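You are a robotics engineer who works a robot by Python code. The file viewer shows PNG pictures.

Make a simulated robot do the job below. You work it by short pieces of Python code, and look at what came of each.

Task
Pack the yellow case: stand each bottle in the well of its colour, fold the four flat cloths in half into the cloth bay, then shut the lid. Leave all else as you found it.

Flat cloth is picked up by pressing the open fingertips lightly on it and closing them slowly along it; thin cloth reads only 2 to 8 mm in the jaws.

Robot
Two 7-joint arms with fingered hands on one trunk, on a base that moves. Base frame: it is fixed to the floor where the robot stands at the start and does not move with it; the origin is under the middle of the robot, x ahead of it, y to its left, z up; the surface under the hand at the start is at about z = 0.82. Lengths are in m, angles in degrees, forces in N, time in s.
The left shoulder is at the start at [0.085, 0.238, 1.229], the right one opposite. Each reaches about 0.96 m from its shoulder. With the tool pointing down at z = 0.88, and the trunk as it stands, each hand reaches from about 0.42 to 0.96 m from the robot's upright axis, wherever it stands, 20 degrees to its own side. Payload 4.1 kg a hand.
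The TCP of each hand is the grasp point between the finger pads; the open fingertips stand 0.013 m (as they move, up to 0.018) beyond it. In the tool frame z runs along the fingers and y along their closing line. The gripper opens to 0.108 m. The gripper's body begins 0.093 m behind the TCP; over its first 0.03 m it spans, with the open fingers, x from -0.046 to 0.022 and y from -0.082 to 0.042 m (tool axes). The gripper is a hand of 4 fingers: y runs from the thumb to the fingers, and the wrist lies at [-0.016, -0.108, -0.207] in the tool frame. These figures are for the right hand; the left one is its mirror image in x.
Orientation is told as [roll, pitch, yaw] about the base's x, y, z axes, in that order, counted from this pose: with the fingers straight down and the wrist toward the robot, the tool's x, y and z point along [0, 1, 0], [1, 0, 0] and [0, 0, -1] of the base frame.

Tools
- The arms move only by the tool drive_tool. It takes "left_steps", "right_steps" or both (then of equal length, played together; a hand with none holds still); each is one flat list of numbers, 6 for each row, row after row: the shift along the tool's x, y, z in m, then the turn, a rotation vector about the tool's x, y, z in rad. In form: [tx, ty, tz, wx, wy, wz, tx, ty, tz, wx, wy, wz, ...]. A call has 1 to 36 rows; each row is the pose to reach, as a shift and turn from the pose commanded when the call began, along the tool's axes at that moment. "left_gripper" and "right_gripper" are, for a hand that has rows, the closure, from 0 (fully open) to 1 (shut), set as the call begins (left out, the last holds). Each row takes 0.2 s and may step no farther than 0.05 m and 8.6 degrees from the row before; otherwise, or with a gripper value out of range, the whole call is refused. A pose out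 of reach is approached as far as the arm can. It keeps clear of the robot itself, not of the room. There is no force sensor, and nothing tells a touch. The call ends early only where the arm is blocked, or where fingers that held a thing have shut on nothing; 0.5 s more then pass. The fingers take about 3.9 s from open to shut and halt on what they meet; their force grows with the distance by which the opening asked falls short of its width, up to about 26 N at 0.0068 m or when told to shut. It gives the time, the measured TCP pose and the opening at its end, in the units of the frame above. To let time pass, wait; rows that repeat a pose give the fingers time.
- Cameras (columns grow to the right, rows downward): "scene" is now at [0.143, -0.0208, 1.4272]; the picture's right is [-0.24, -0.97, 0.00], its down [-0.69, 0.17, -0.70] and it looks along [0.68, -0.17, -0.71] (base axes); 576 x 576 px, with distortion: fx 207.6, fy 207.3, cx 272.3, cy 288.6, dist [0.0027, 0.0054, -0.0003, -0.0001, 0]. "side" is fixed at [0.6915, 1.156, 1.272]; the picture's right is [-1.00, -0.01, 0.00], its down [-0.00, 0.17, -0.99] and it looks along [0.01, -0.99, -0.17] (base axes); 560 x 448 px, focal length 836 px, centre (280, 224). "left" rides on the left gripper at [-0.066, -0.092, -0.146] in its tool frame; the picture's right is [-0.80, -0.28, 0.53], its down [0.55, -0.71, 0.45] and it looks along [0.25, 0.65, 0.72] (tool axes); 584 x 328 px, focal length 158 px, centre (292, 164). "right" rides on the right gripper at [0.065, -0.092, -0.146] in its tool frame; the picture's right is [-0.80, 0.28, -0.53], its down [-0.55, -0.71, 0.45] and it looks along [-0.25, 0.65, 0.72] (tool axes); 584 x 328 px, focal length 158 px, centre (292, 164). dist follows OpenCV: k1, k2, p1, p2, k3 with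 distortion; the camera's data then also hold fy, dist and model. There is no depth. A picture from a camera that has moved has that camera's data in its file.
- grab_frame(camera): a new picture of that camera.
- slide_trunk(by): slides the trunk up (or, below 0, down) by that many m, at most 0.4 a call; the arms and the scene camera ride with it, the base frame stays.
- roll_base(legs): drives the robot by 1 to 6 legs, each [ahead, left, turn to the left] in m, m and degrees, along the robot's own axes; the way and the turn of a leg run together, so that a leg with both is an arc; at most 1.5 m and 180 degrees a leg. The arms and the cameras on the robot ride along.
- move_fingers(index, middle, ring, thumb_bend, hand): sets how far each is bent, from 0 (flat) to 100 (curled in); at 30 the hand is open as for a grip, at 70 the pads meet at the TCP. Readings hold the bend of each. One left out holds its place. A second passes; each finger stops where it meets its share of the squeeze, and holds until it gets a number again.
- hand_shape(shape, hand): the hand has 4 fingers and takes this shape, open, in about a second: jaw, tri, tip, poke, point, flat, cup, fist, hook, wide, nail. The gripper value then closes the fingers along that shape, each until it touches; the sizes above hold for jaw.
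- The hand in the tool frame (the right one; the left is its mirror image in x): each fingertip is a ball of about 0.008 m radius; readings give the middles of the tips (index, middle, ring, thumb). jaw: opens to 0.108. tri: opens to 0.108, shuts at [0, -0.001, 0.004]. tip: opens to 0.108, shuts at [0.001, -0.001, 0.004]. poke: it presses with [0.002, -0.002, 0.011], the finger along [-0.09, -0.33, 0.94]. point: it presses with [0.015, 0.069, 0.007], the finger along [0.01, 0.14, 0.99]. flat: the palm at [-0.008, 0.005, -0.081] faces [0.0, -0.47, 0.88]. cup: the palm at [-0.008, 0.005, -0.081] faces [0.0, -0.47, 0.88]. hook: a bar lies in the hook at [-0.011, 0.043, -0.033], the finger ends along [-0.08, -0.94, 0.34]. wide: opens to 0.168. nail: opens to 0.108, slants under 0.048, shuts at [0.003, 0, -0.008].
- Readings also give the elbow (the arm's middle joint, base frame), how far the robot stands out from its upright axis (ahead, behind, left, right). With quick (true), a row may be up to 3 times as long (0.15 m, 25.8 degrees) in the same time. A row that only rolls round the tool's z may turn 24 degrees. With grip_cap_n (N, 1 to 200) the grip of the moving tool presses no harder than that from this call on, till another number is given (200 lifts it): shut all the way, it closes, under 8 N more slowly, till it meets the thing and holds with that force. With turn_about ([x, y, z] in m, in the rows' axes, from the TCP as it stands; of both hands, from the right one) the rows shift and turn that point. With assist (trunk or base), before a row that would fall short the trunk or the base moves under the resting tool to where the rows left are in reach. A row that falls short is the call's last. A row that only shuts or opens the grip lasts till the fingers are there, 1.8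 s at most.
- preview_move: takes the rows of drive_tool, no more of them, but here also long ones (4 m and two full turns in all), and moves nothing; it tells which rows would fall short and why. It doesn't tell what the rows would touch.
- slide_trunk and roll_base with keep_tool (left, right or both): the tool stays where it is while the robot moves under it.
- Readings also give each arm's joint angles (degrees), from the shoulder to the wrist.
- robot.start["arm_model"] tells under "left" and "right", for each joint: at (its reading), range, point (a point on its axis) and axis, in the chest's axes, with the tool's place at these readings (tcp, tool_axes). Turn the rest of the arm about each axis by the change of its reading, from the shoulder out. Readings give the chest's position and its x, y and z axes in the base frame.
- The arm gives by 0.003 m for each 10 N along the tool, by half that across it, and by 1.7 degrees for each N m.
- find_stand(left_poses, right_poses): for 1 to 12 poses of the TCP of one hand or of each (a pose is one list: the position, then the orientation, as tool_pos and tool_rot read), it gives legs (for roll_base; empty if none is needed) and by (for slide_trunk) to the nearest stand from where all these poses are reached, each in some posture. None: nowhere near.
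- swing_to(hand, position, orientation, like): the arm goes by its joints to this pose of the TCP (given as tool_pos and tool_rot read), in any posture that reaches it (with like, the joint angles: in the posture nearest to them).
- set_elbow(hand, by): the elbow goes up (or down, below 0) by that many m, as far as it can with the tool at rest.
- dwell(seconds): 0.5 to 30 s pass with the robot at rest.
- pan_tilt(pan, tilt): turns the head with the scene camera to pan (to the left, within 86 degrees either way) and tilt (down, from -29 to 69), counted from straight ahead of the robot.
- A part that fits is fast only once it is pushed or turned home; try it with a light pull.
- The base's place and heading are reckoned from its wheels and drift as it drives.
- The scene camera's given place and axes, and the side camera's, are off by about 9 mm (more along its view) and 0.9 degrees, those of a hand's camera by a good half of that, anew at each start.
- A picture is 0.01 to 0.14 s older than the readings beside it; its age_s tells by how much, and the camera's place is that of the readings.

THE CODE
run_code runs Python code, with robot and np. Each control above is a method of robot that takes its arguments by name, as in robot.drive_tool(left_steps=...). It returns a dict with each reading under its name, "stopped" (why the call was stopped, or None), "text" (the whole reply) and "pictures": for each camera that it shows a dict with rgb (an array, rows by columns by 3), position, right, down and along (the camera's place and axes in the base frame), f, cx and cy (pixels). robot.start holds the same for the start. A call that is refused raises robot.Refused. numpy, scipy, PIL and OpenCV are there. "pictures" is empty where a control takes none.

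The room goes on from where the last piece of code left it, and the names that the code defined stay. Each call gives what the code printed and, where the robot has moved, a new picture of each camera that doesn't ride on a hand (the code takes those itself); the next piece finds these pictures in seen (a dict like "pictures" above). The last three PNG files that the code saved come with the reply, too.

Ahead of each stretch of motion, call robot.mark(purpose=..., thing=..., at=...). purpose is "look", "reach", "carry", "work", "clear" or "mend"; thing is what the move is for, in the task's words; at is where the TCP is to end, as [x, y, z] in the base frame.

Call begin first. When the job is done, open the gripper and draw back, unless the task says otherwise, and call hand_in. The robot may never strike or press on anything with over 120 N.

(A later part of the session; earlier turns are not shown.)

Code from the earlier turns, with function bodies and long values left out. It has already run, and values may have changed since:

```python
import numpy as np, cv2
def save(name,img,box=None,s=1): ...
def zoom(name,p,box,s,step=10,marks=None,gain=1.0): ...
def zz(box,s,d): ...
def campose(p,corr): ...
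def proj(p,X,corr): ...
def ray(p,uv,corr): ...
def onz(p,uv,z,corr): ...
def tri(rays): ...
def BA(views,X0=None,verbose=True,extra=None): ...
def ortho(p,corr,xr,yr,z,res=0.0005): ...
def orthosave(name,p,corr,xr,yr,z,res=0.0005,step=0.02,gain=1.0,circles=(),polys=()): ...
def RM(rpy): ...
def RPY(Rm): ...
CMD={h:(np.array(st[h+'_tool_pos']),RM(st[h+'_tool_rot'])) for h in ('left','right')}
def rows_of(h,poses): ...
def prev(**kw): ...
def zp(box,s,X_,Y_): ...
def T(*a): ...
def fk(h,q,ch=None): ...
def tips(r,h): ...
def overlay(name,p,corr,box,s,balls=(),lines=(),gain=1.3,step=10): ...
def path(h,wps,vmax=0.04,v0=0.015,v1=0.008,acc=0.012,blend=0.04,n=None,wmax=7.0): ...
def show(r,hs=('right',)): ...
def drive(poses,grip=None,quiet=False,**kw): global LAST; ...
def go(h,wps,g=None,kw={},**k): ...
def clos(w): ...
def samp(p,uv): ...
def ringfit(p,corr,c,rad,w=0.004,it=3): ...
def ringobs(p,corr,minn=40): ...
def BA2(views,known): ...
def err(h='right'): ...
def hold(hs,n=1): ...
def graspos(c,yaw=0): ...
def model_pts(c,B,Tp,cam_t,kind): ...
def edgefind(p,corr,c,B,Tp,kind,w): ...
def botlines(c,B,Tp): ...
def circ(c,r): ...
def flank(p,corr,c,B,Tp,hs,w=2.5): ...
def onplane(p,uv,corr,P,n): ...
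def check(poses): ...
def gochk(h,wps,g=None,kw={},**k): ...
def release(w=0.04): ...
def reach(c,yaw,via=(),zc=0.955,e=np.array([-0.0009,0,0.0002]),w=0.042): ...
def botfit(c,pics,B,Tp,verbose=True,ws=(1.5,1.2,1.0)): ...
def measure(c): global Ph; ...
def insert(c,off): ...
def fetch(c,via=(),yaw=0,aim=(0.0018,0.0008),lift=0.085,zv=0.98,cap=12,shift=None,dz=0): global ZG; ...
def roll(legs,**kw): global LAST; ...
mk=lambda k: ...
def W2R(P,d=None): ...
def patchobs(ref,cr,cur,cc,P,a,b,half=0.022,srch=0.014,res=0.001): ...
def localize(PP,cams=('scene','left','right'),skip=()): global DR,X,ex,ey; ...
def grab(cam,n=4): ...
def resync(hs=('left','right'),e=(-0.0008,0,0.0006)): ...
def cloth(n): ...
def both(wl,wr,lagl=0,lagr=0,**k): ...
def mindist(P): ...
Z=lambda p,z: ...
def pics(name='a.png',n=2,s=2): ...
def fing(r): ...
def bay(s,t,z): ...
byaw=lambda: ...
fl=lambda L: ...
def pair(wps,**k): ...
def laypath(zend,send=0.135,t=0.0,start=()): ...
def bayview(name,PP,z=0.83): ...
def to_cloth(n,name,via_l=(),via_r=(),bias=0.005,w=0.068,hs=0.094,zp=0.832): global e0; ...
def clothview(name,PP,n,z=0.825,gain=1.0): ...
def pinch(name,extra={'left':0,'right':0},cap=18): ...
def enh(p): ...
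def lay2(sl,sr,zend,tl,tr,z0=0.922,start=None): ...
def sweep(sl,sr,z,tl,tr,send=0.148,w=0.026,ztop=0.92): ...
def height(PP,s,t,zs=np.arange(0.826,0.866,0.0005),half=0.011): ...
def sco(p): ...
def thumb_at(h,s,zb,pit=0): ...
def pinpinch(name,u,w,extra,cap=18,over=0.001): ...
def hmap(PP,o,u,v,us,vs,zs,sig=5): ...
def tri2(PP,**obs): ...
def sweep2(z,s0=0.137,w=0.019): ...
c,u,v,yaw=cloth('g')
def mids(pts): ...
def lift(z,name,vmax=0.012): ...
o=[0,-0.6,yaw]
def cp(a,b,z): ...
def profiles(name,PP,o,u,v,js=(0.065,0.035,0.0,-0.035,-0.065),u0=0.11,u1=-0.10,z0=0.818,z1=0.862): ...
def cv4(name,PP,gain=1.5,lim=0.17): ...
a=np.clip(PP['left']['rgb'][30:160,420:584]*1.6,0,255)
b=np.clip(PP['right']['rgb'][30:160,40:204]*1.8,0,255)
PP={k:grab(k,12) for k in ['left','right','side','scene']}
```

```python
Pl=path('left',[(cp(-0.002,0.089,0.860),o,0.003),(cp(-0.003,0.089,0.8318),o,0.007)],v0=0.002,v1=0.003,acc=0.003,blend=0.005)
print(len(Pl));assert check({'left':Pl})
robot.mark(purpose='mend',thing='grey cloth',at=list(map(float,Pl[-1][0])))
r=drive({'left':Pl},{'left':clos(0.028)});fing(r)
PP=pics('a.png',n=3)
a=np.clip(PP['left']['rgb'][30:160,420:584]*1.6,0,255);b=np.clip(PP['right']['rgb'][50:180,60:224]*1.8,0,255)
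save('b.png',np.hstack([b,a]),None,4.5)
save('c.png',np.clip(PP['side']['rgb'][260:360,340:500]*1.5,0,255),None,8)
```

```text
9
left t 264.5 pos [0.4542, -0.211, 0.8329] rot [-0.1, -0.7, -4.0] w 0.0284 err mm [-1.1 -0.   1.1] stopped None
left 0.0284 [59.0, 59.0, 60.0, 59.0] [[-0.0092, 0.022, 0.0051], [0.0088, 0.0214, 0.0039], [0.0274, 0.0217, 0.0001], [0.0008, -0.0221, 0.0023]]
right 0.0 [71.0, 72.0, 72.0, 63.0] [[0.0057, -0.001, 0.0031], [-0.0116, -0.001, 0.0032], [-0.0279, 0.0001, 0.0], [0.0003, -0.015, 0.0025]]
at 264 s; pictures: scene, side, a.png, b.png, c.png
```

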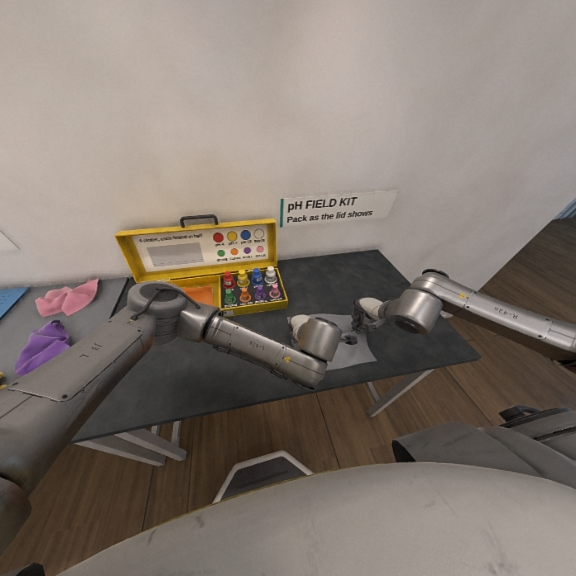

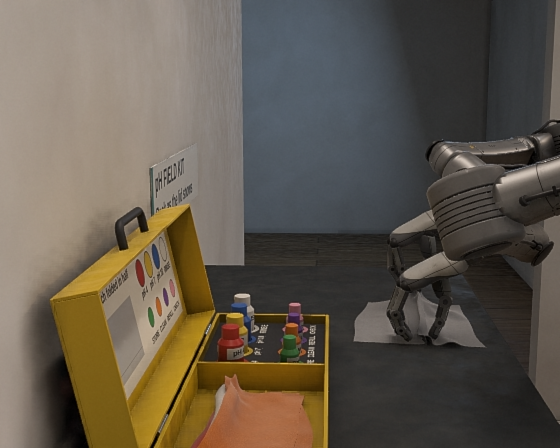

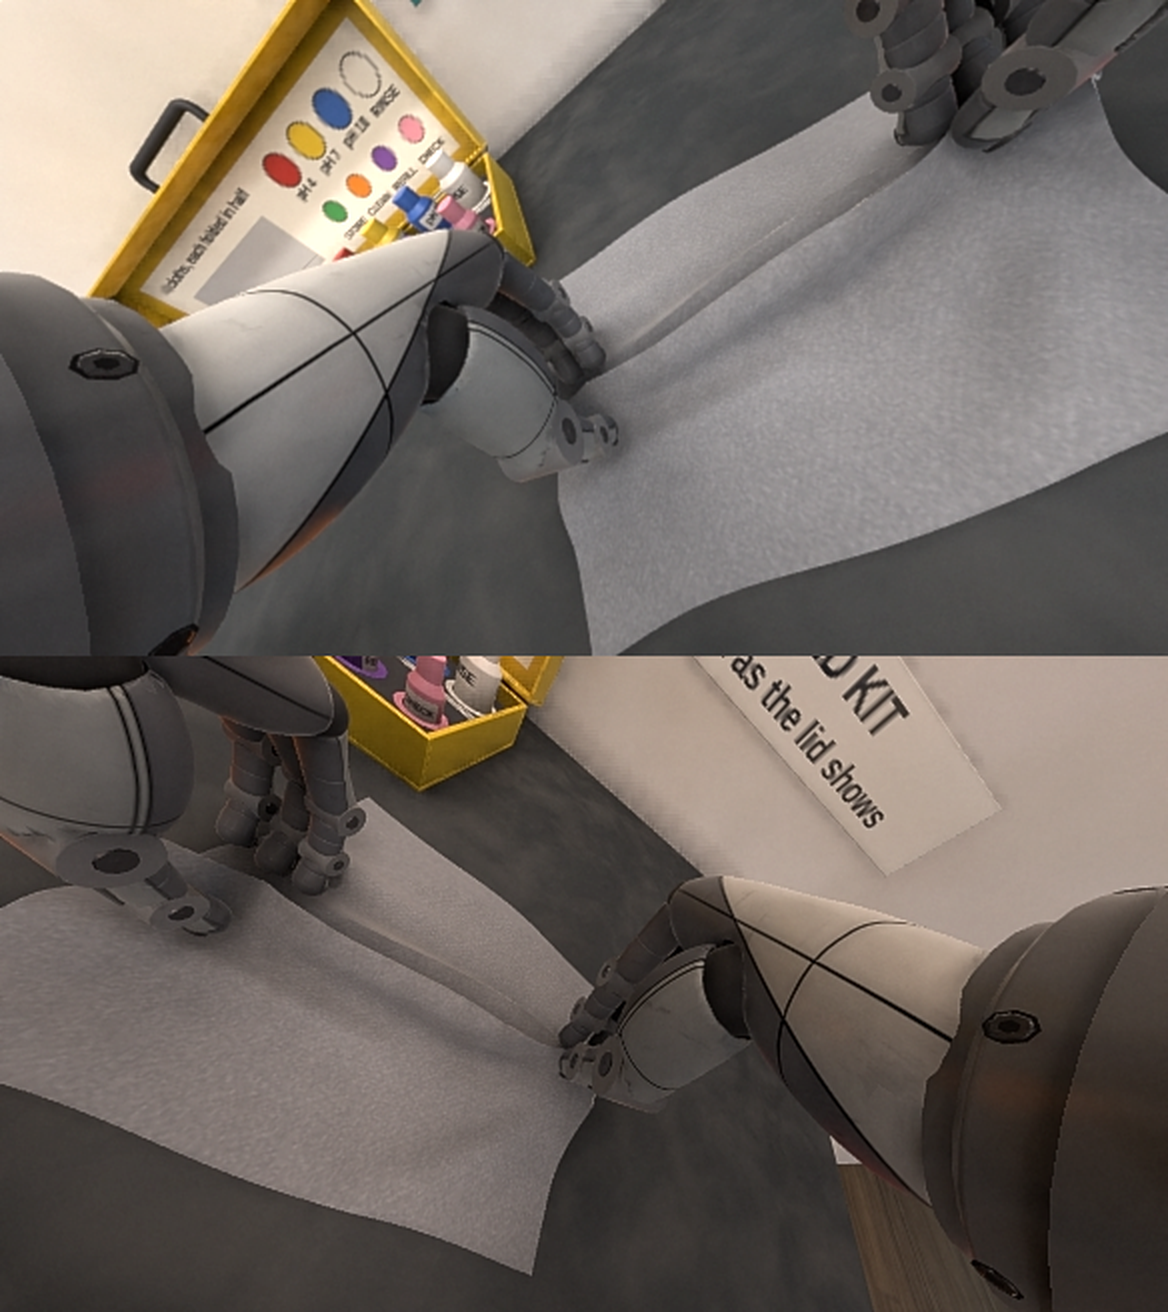

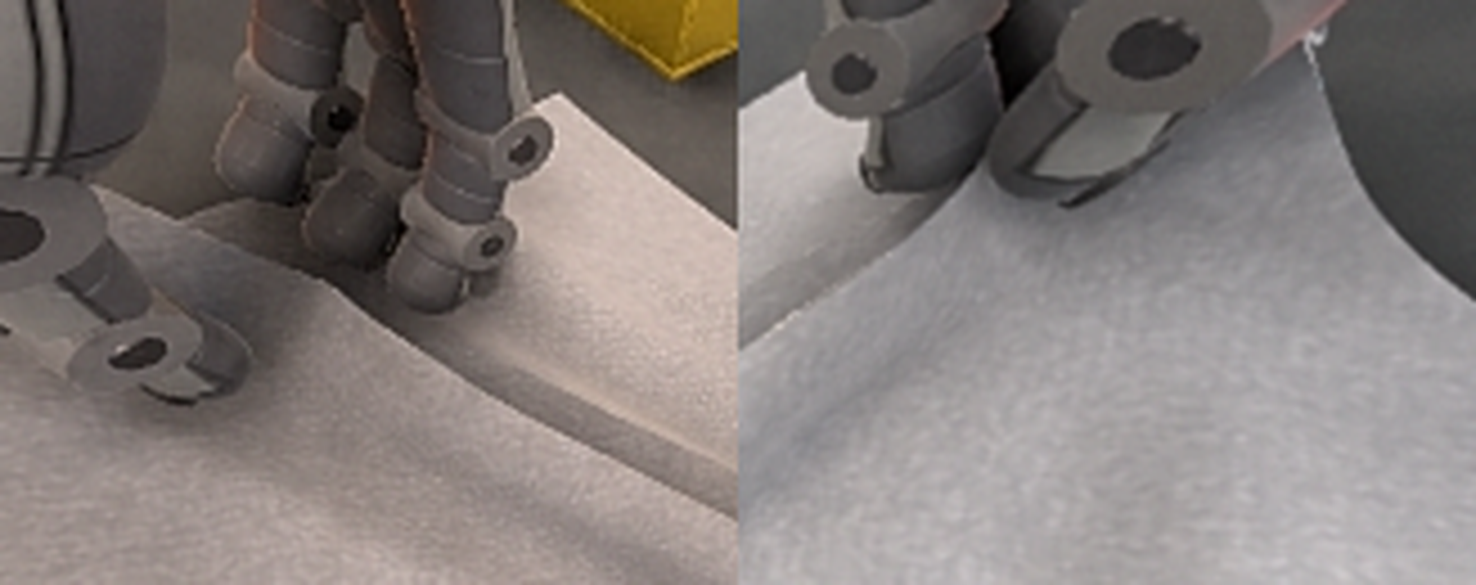

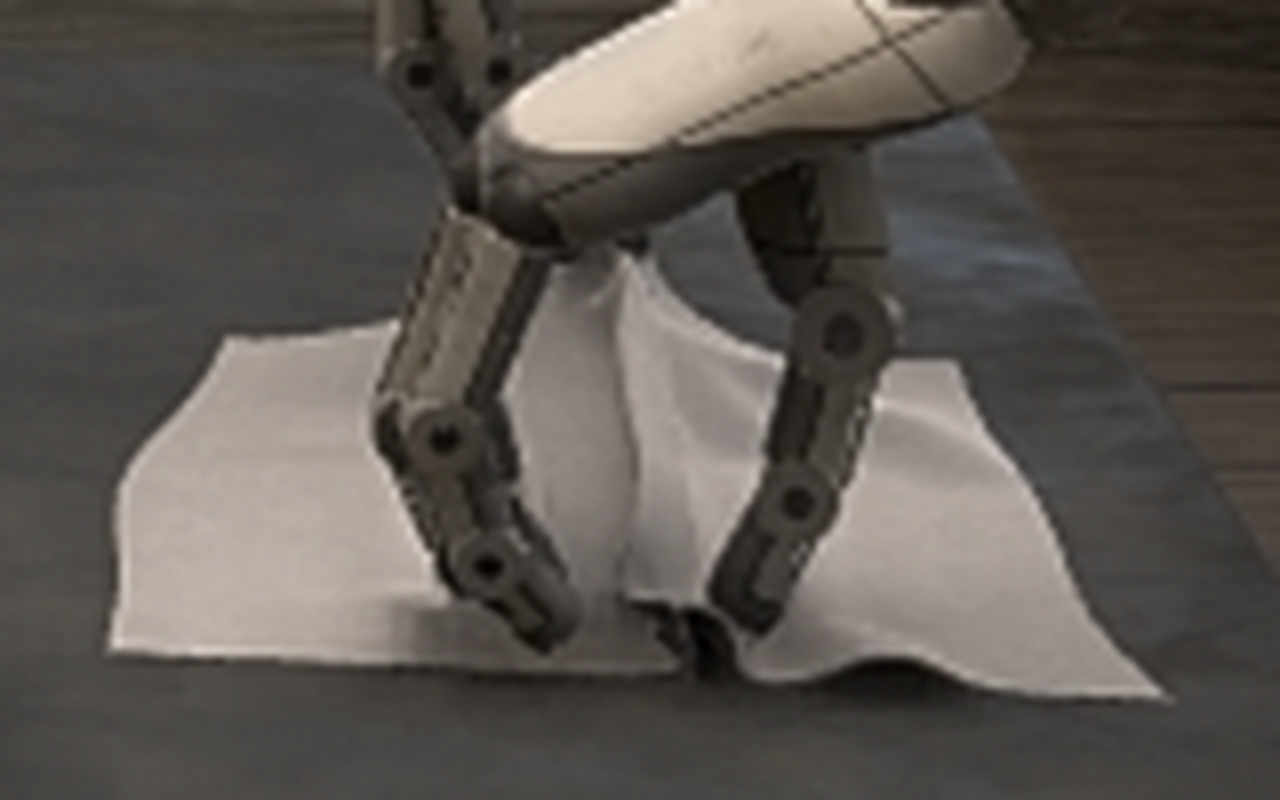

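```python
n=5;d=0.010
Pl=[(CMD['left'][0]+u*d*min(1,(i+1)/n),CMD['left'][1]) for i in range(n+3)]
robot.mark(purpose='work',thing='grey cloth',at=list(map(float,Pl[-1][0])))
r=drive({'left':Pl},{'left':1},grip_cap_n=18);fing(r)
PP=pics('a.png',n=3)
a=np.clip(PP['left']['rgb'][30:160,420:584]*1.6,0,255);b=np.clip(PP['right']['rgb'][50:180,60:224]*1.8,0,255)
save('b.png',np.hstack([b,a]),None,4.5)
save('c.png',np.clip(PP['side']['rgb'][260:360,340:500]*1.5,0,255),None,8)
```

```text
left t 266.6 pos [0.4643, -0.2119, 0.8327] rot [-0.1, -0.6, -4.1] w 0.0 err mm [-1.  -0.2  0.9] stopped None
left 0.0 [71.0, 72.0, 72.0, 65.0] [[-0.0078, 0.0015, 0.0038], [0.0088, 0.0011, 0.0037], [0.0267, 0.0001, 0.0003], [0.0001, -0.0128, 0.0015]]
right 0.0 [71.0, 72.0, 72.0, 64.0] [[0.0074, -0.0002, 0.0036], [-0.0116, -0.001, 0.0032], [-0.0279, 0.0001, 0.0], [-0.0002, -0.0136, 0.0025]]
at 267 s; pictures: scene, side, a.png, b.png, c.png
```

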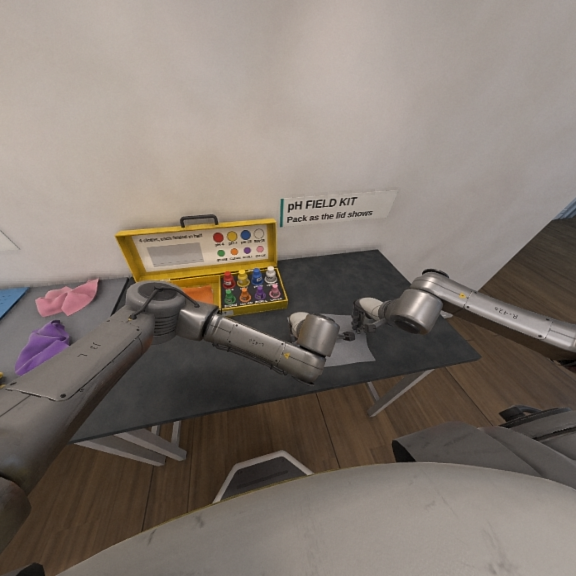

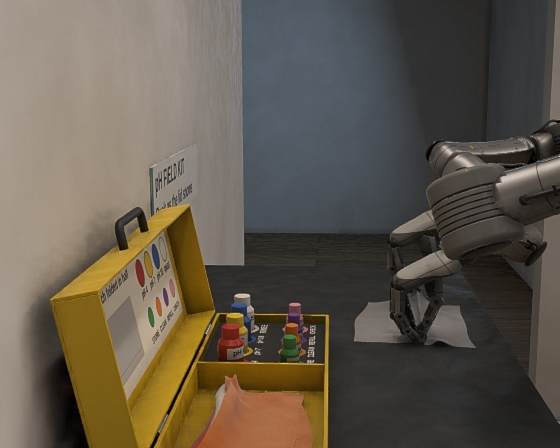

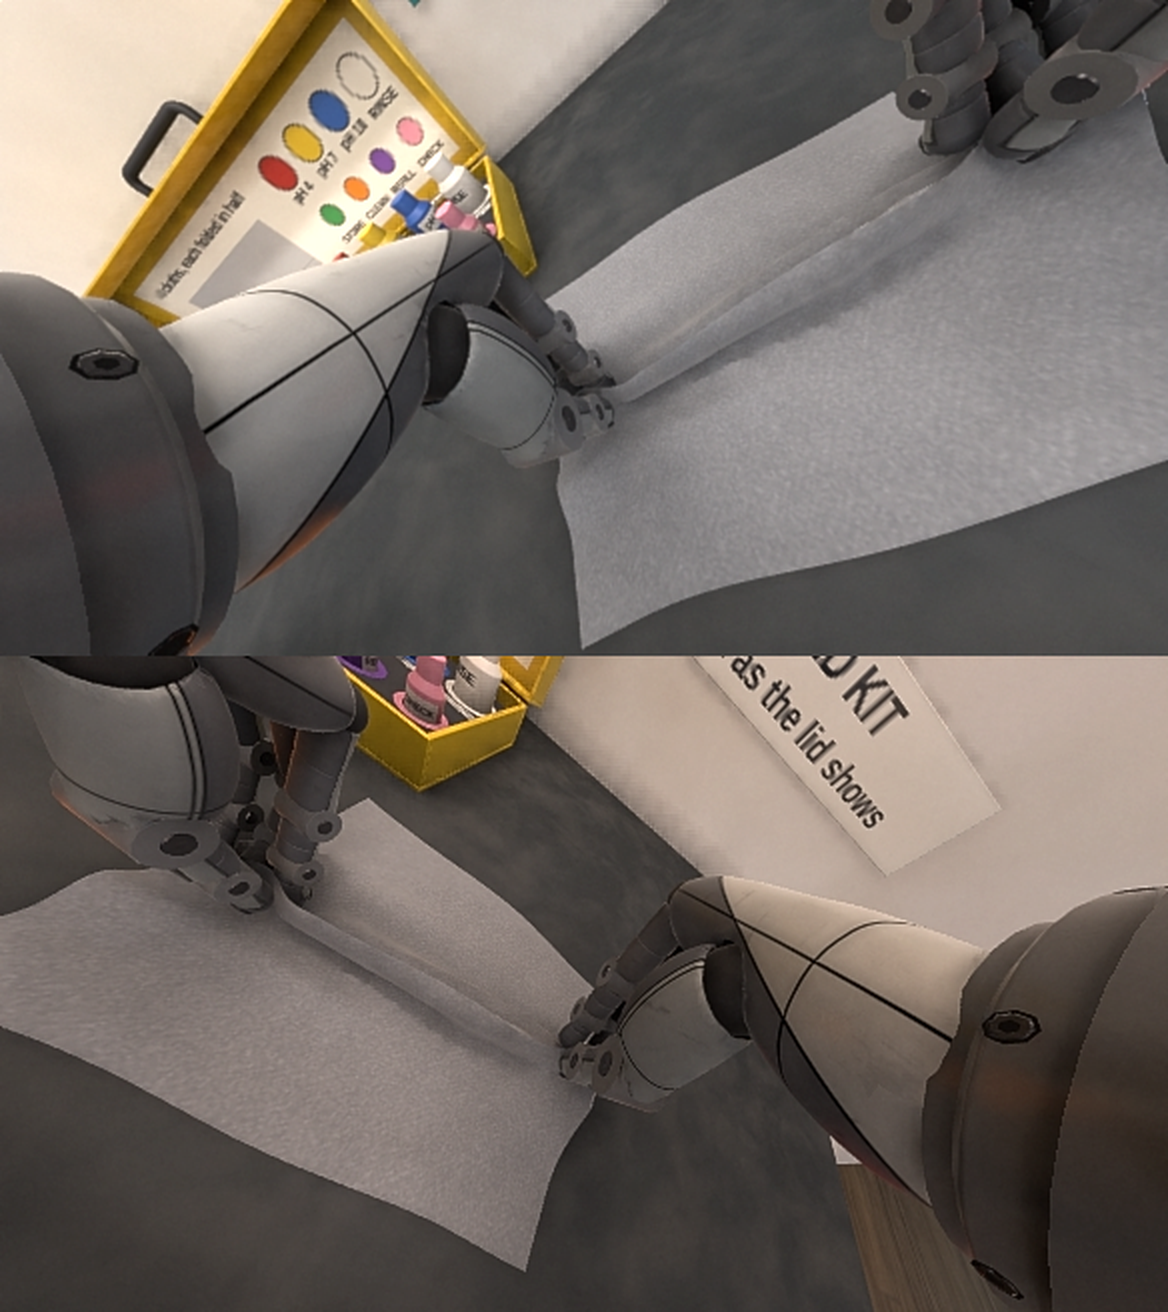

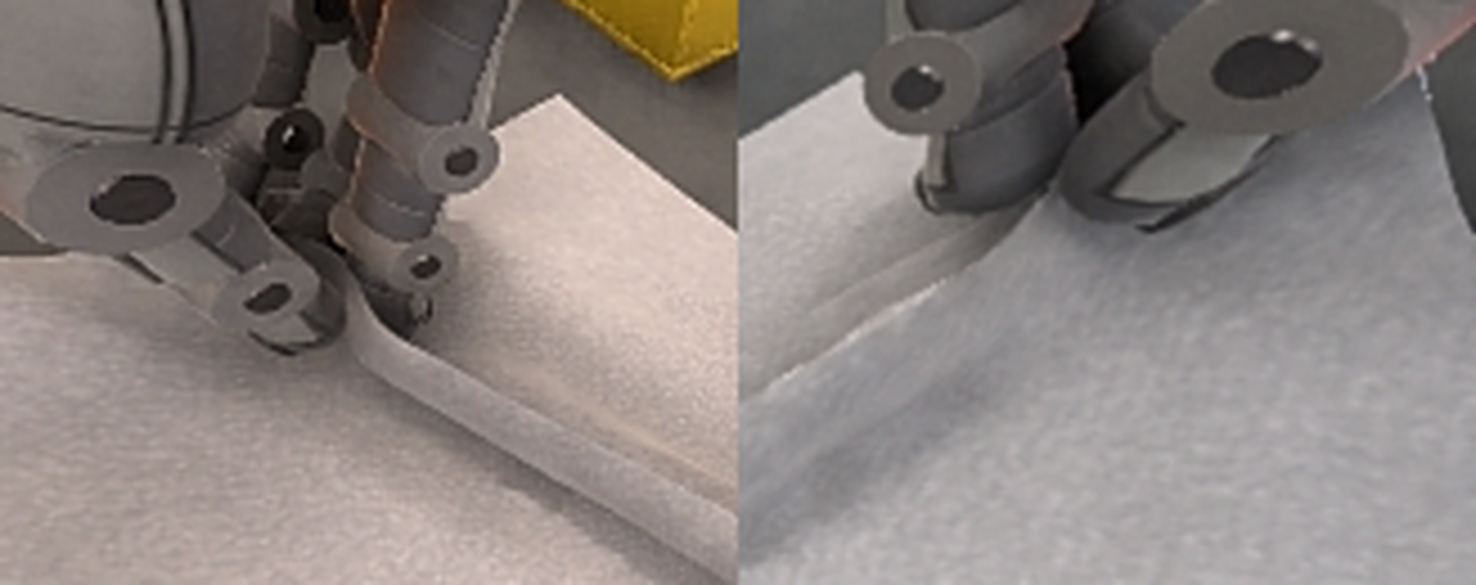

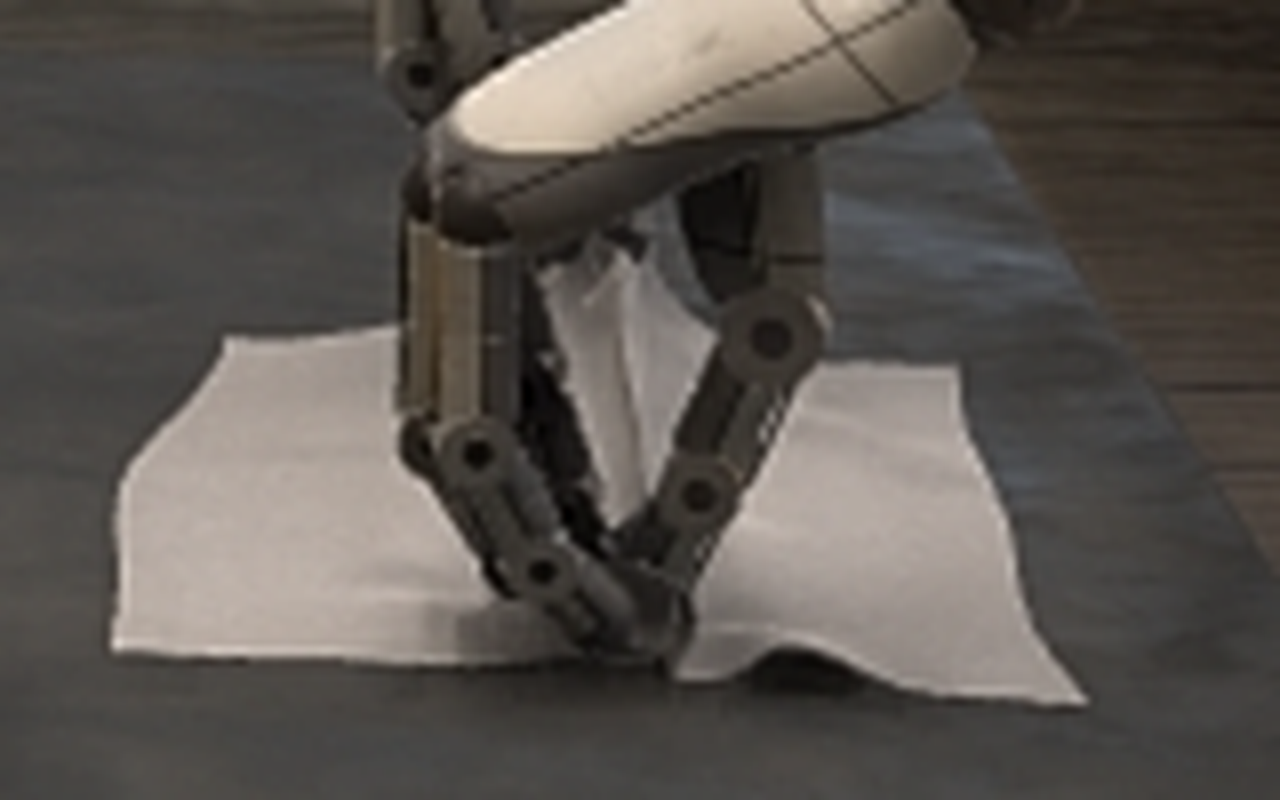

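```python
wl=[(Z(CMD['left'][0],0.858),o,0.004)]
wr=[(cp(-0.004,-0.089,0.862),o,0.002),(cp(-0.005,-0.089,0.8328),o,0.007)]
P=both(wl,wr,v0=0.002,v1=0.003,acc=0.003,blend=0.004);print(len(P['left']));assert check(P)
robot.mark(purpose='mend',thing='grey cloth',at=list(map(float,P['right'][-1][0])))
r=drive(P,{'right':clos(0.030)});fing(r)
PP=pics('a.png',n=3)
a=np.clip(PP['left']['rgb'][50:180,420:584]*1.6,0,255);b=np.clip(PP['right']['rgb'][10:140,40:204]*1.8,0,255)
save('b.png',np.hstack([b,a]),None,4.5)
save('c.png',np.clip(PP['side']['rgb'][260:360,340:500]*1.5,0,255),None,8)
```

```text
9
left t 268.9 pos [0.4645, -0.2116, 0.8575] rot [0.0, -0.7, -4.0] w 0.0 err mm [-0.8  0.1 -0.5] stopped None
right t 268.9 pos [0.4393, -0.3879, 0.8344] rot [-0.1, -0.7, -4.2] w 0.029 err mm [-1.4  0.5  1.6] stopped None
left 0.0 [70.0, 72.0, 72.0, 66.0] [[-0.0063, 0.0016, 0.004], [0.0103, 0.0002, 0.0039], [0.0267, 0.0001, 0.0003], [-0.0013, -0.0118, 0.0025]]
right 0.029 [59.0, 59.0, 59.0, 60.0] [[0.0078, 0.0233, 0.0043], [-0.0096, 0.0229, 0.0038], [-0.0277, 0.0225, 0.0009], [-0.001, -0.0227, 0.0033]]
at 269 s; pictures: scene, side, a.png, b.png, c.png
```

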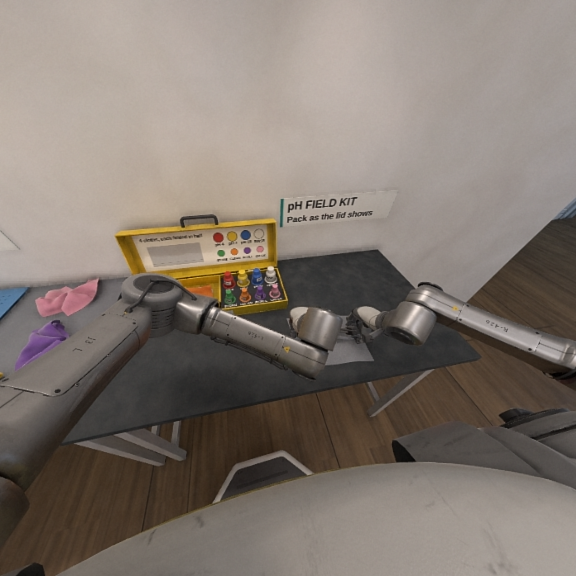

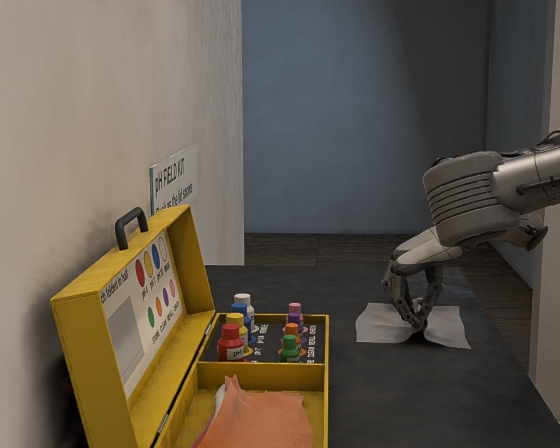

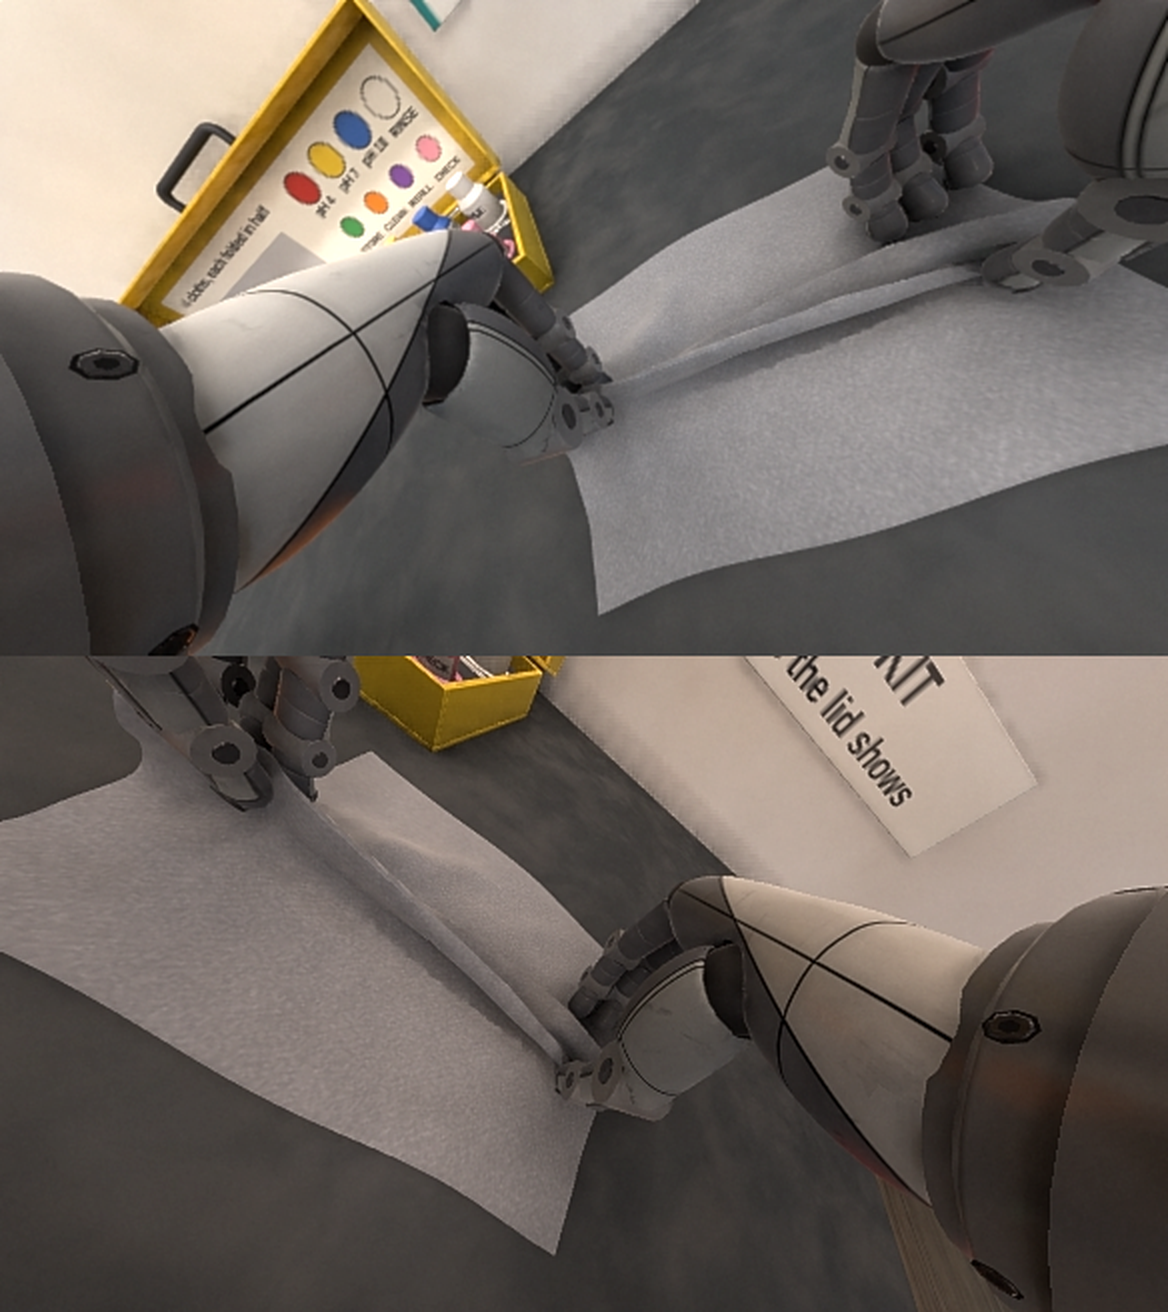

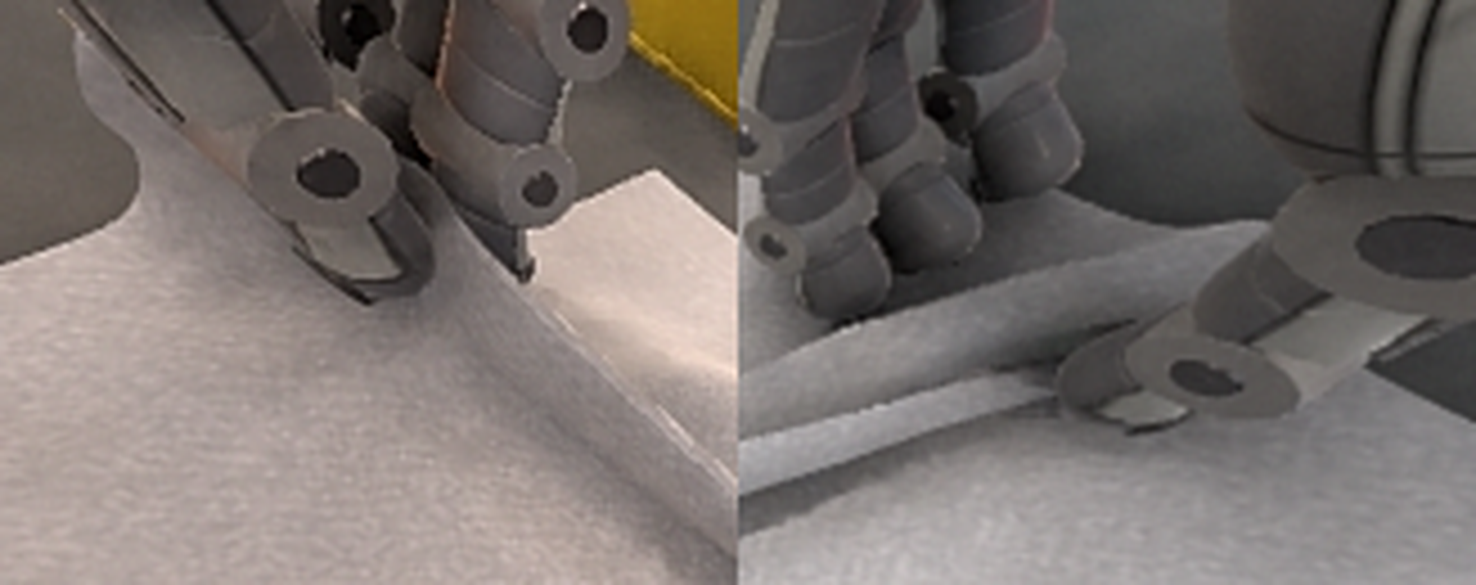

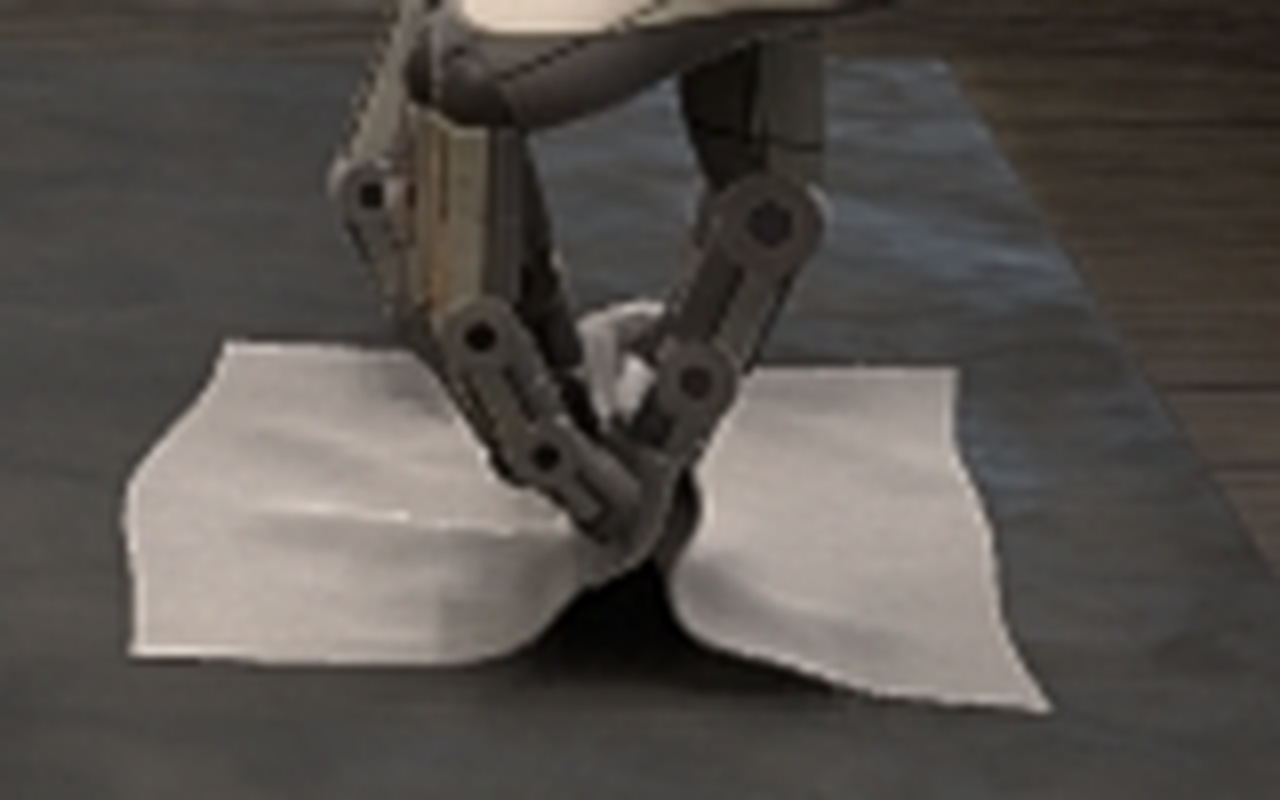

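```python
PP={k:grab(k,14) for k in ['left','right','side','scene']}
cv4('a.png',PP,gain=1.6)
profiles('b.png',PP,c,u,v,js=(0.04,0.0,-0.03,-0.05,-0.065),u0=0.08,u1=-0.08,z1=0.866)
save('c.png',np.vstack([np.clip((PP['left']['rgb'][70:200,380:584]-20)*2.0,0,255),np.clip((PP['right']['rgb'][110:240,150:354]-20)*2.2,0,255)]),None,6)
for h in CMD: print(h,(tips(r,h)-c)@np.array([u,v,[0,0,1]]).T)
```

```text
left [[ 0.0078  0.0827  0.0288]
 [ 0.0064  0.0993  0.0289]
 [ 0.0062  0.1157  0.0325]
 [-0.0056  0.0877  0.0301]]
right [[ 0.017  -0.0809  0.0057]
 [ 0.0165 -0.0983  0.0062]
 [ 0.016  -0.1164  0.0091]
 [-0.0291 -0.0896  0.0061]]
at 269 s; pictures: a.png, b.png, c.png
```

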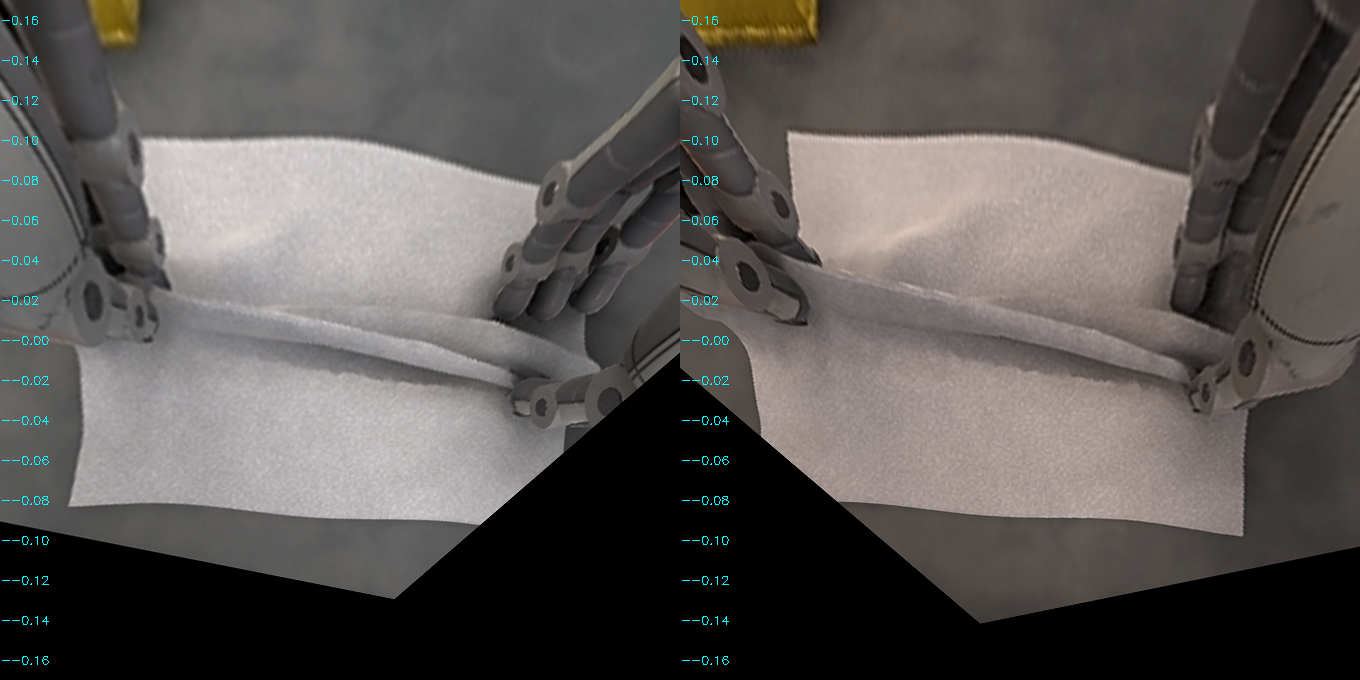

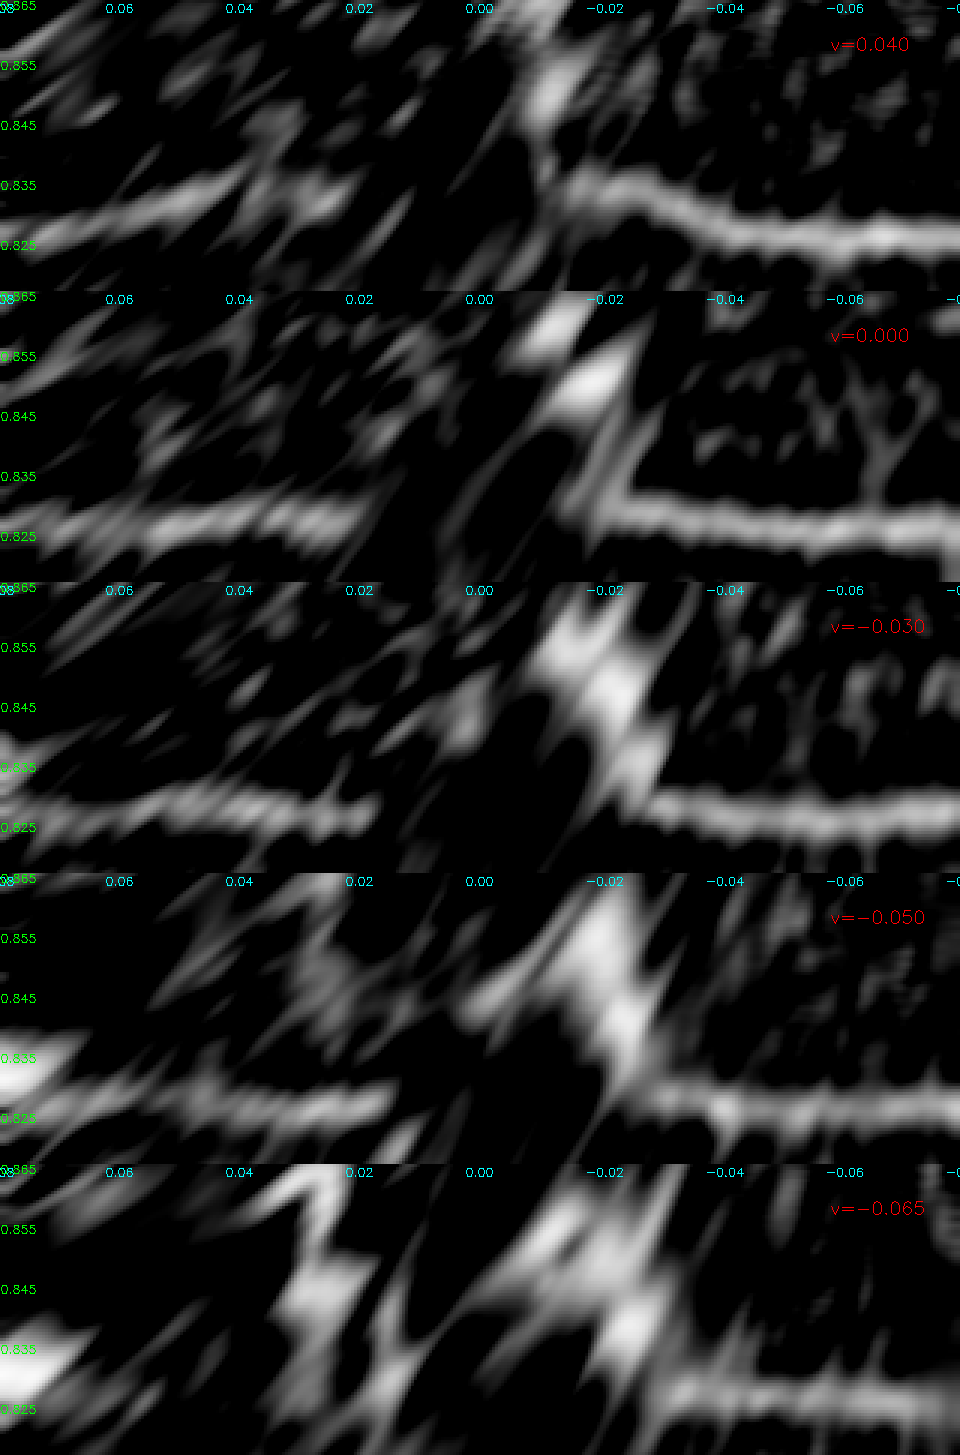

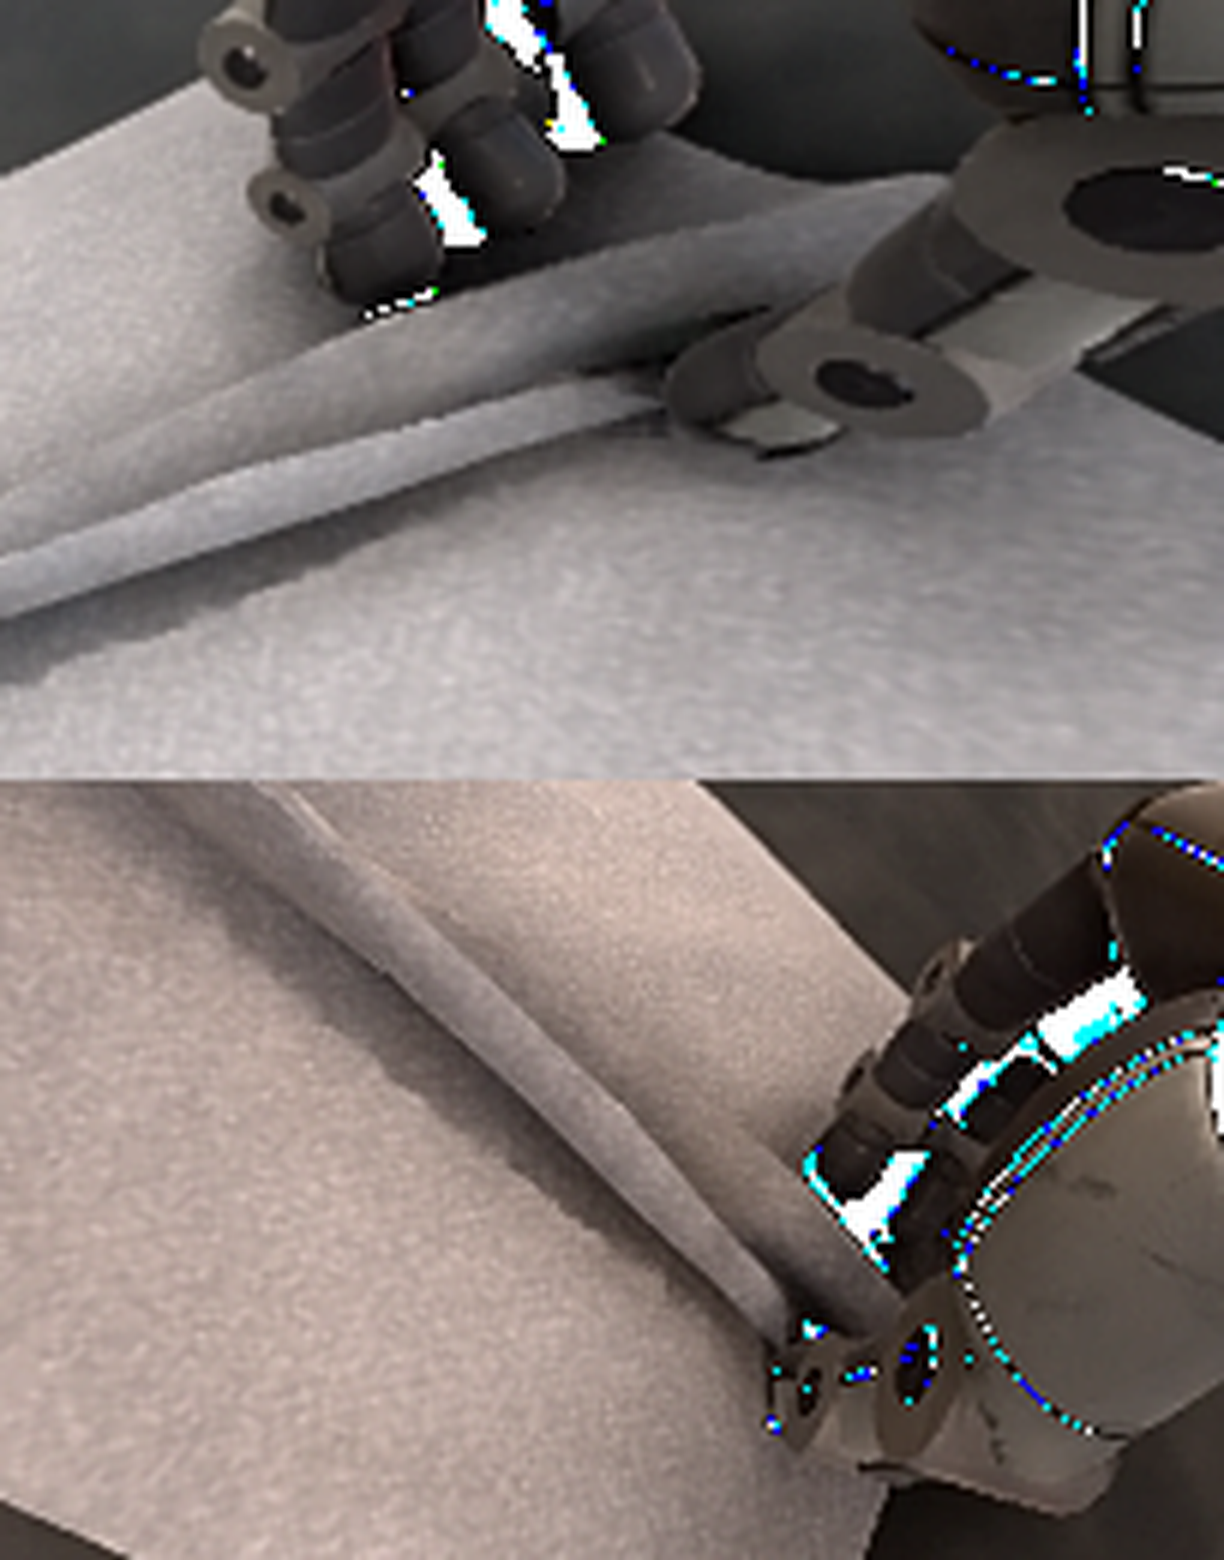

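```python
Pr=path('right',[(cp(-0.008,-0.089,0.853),o,0.008),(cp(-0.018,-0.087,0.868),o,0.008)],v0=0.004,v1=0.004,acc=0.004,blend=0.01)
print(len(Pr));assert check({'right':Pr})
robot.mark(purpose='mend',thing='grey cloth',at=list(map(float,Pr[-1][0])))
r=drive({'right':Pr});fing(r)
PP={k:grab(k,12) for k in ['left','right','side','scene']}
cv4('a.png',PP,gain=1.6)
profiles('b.png',PP,c,u,v,js=(-0.03,-0.055,-0.075,-0.09),u0=0.08,u1=-0.08,z1=0.866)
f32=lambda a,g:np.clip((a.astype(np.float32)-20)*g,0,255)
save('c.png',np.vstack([f32(PP['left']['rgb'][50:180,380:584],2.0),f32(PP['right']['rgb'][130:260,150:354],2.2)]),None,6)
```

```text
6
right t 270.6 pos [0.4264, -0.3848, 0.8678] rot [-0.1, -0.8, -4.2] w 0.0304 err mm [-1.4  0.7 -0.2] stopped None
left 0.0 [70.0, 72.0, 72.0, 66.0] [[-0.0063, 0.0016, 0.004], [0.0103, 0.0002, 0.0039], [0.0267, 0.0001, 0.0003], [-0.0013, -0.0118, 0.0025]]
right 0.0304 [59.0, 59.0, 59.0, 59.0] [[0.0078, 0.0233, 0.0043], [-0.0096, 0.0229, 0.0038], [-0.0277, 0.0225, 0.0009], [-0.0006, -0.0243, 0.0031]]
at 271 s; pictures: scene, side, a.png, b.png, c.png
```

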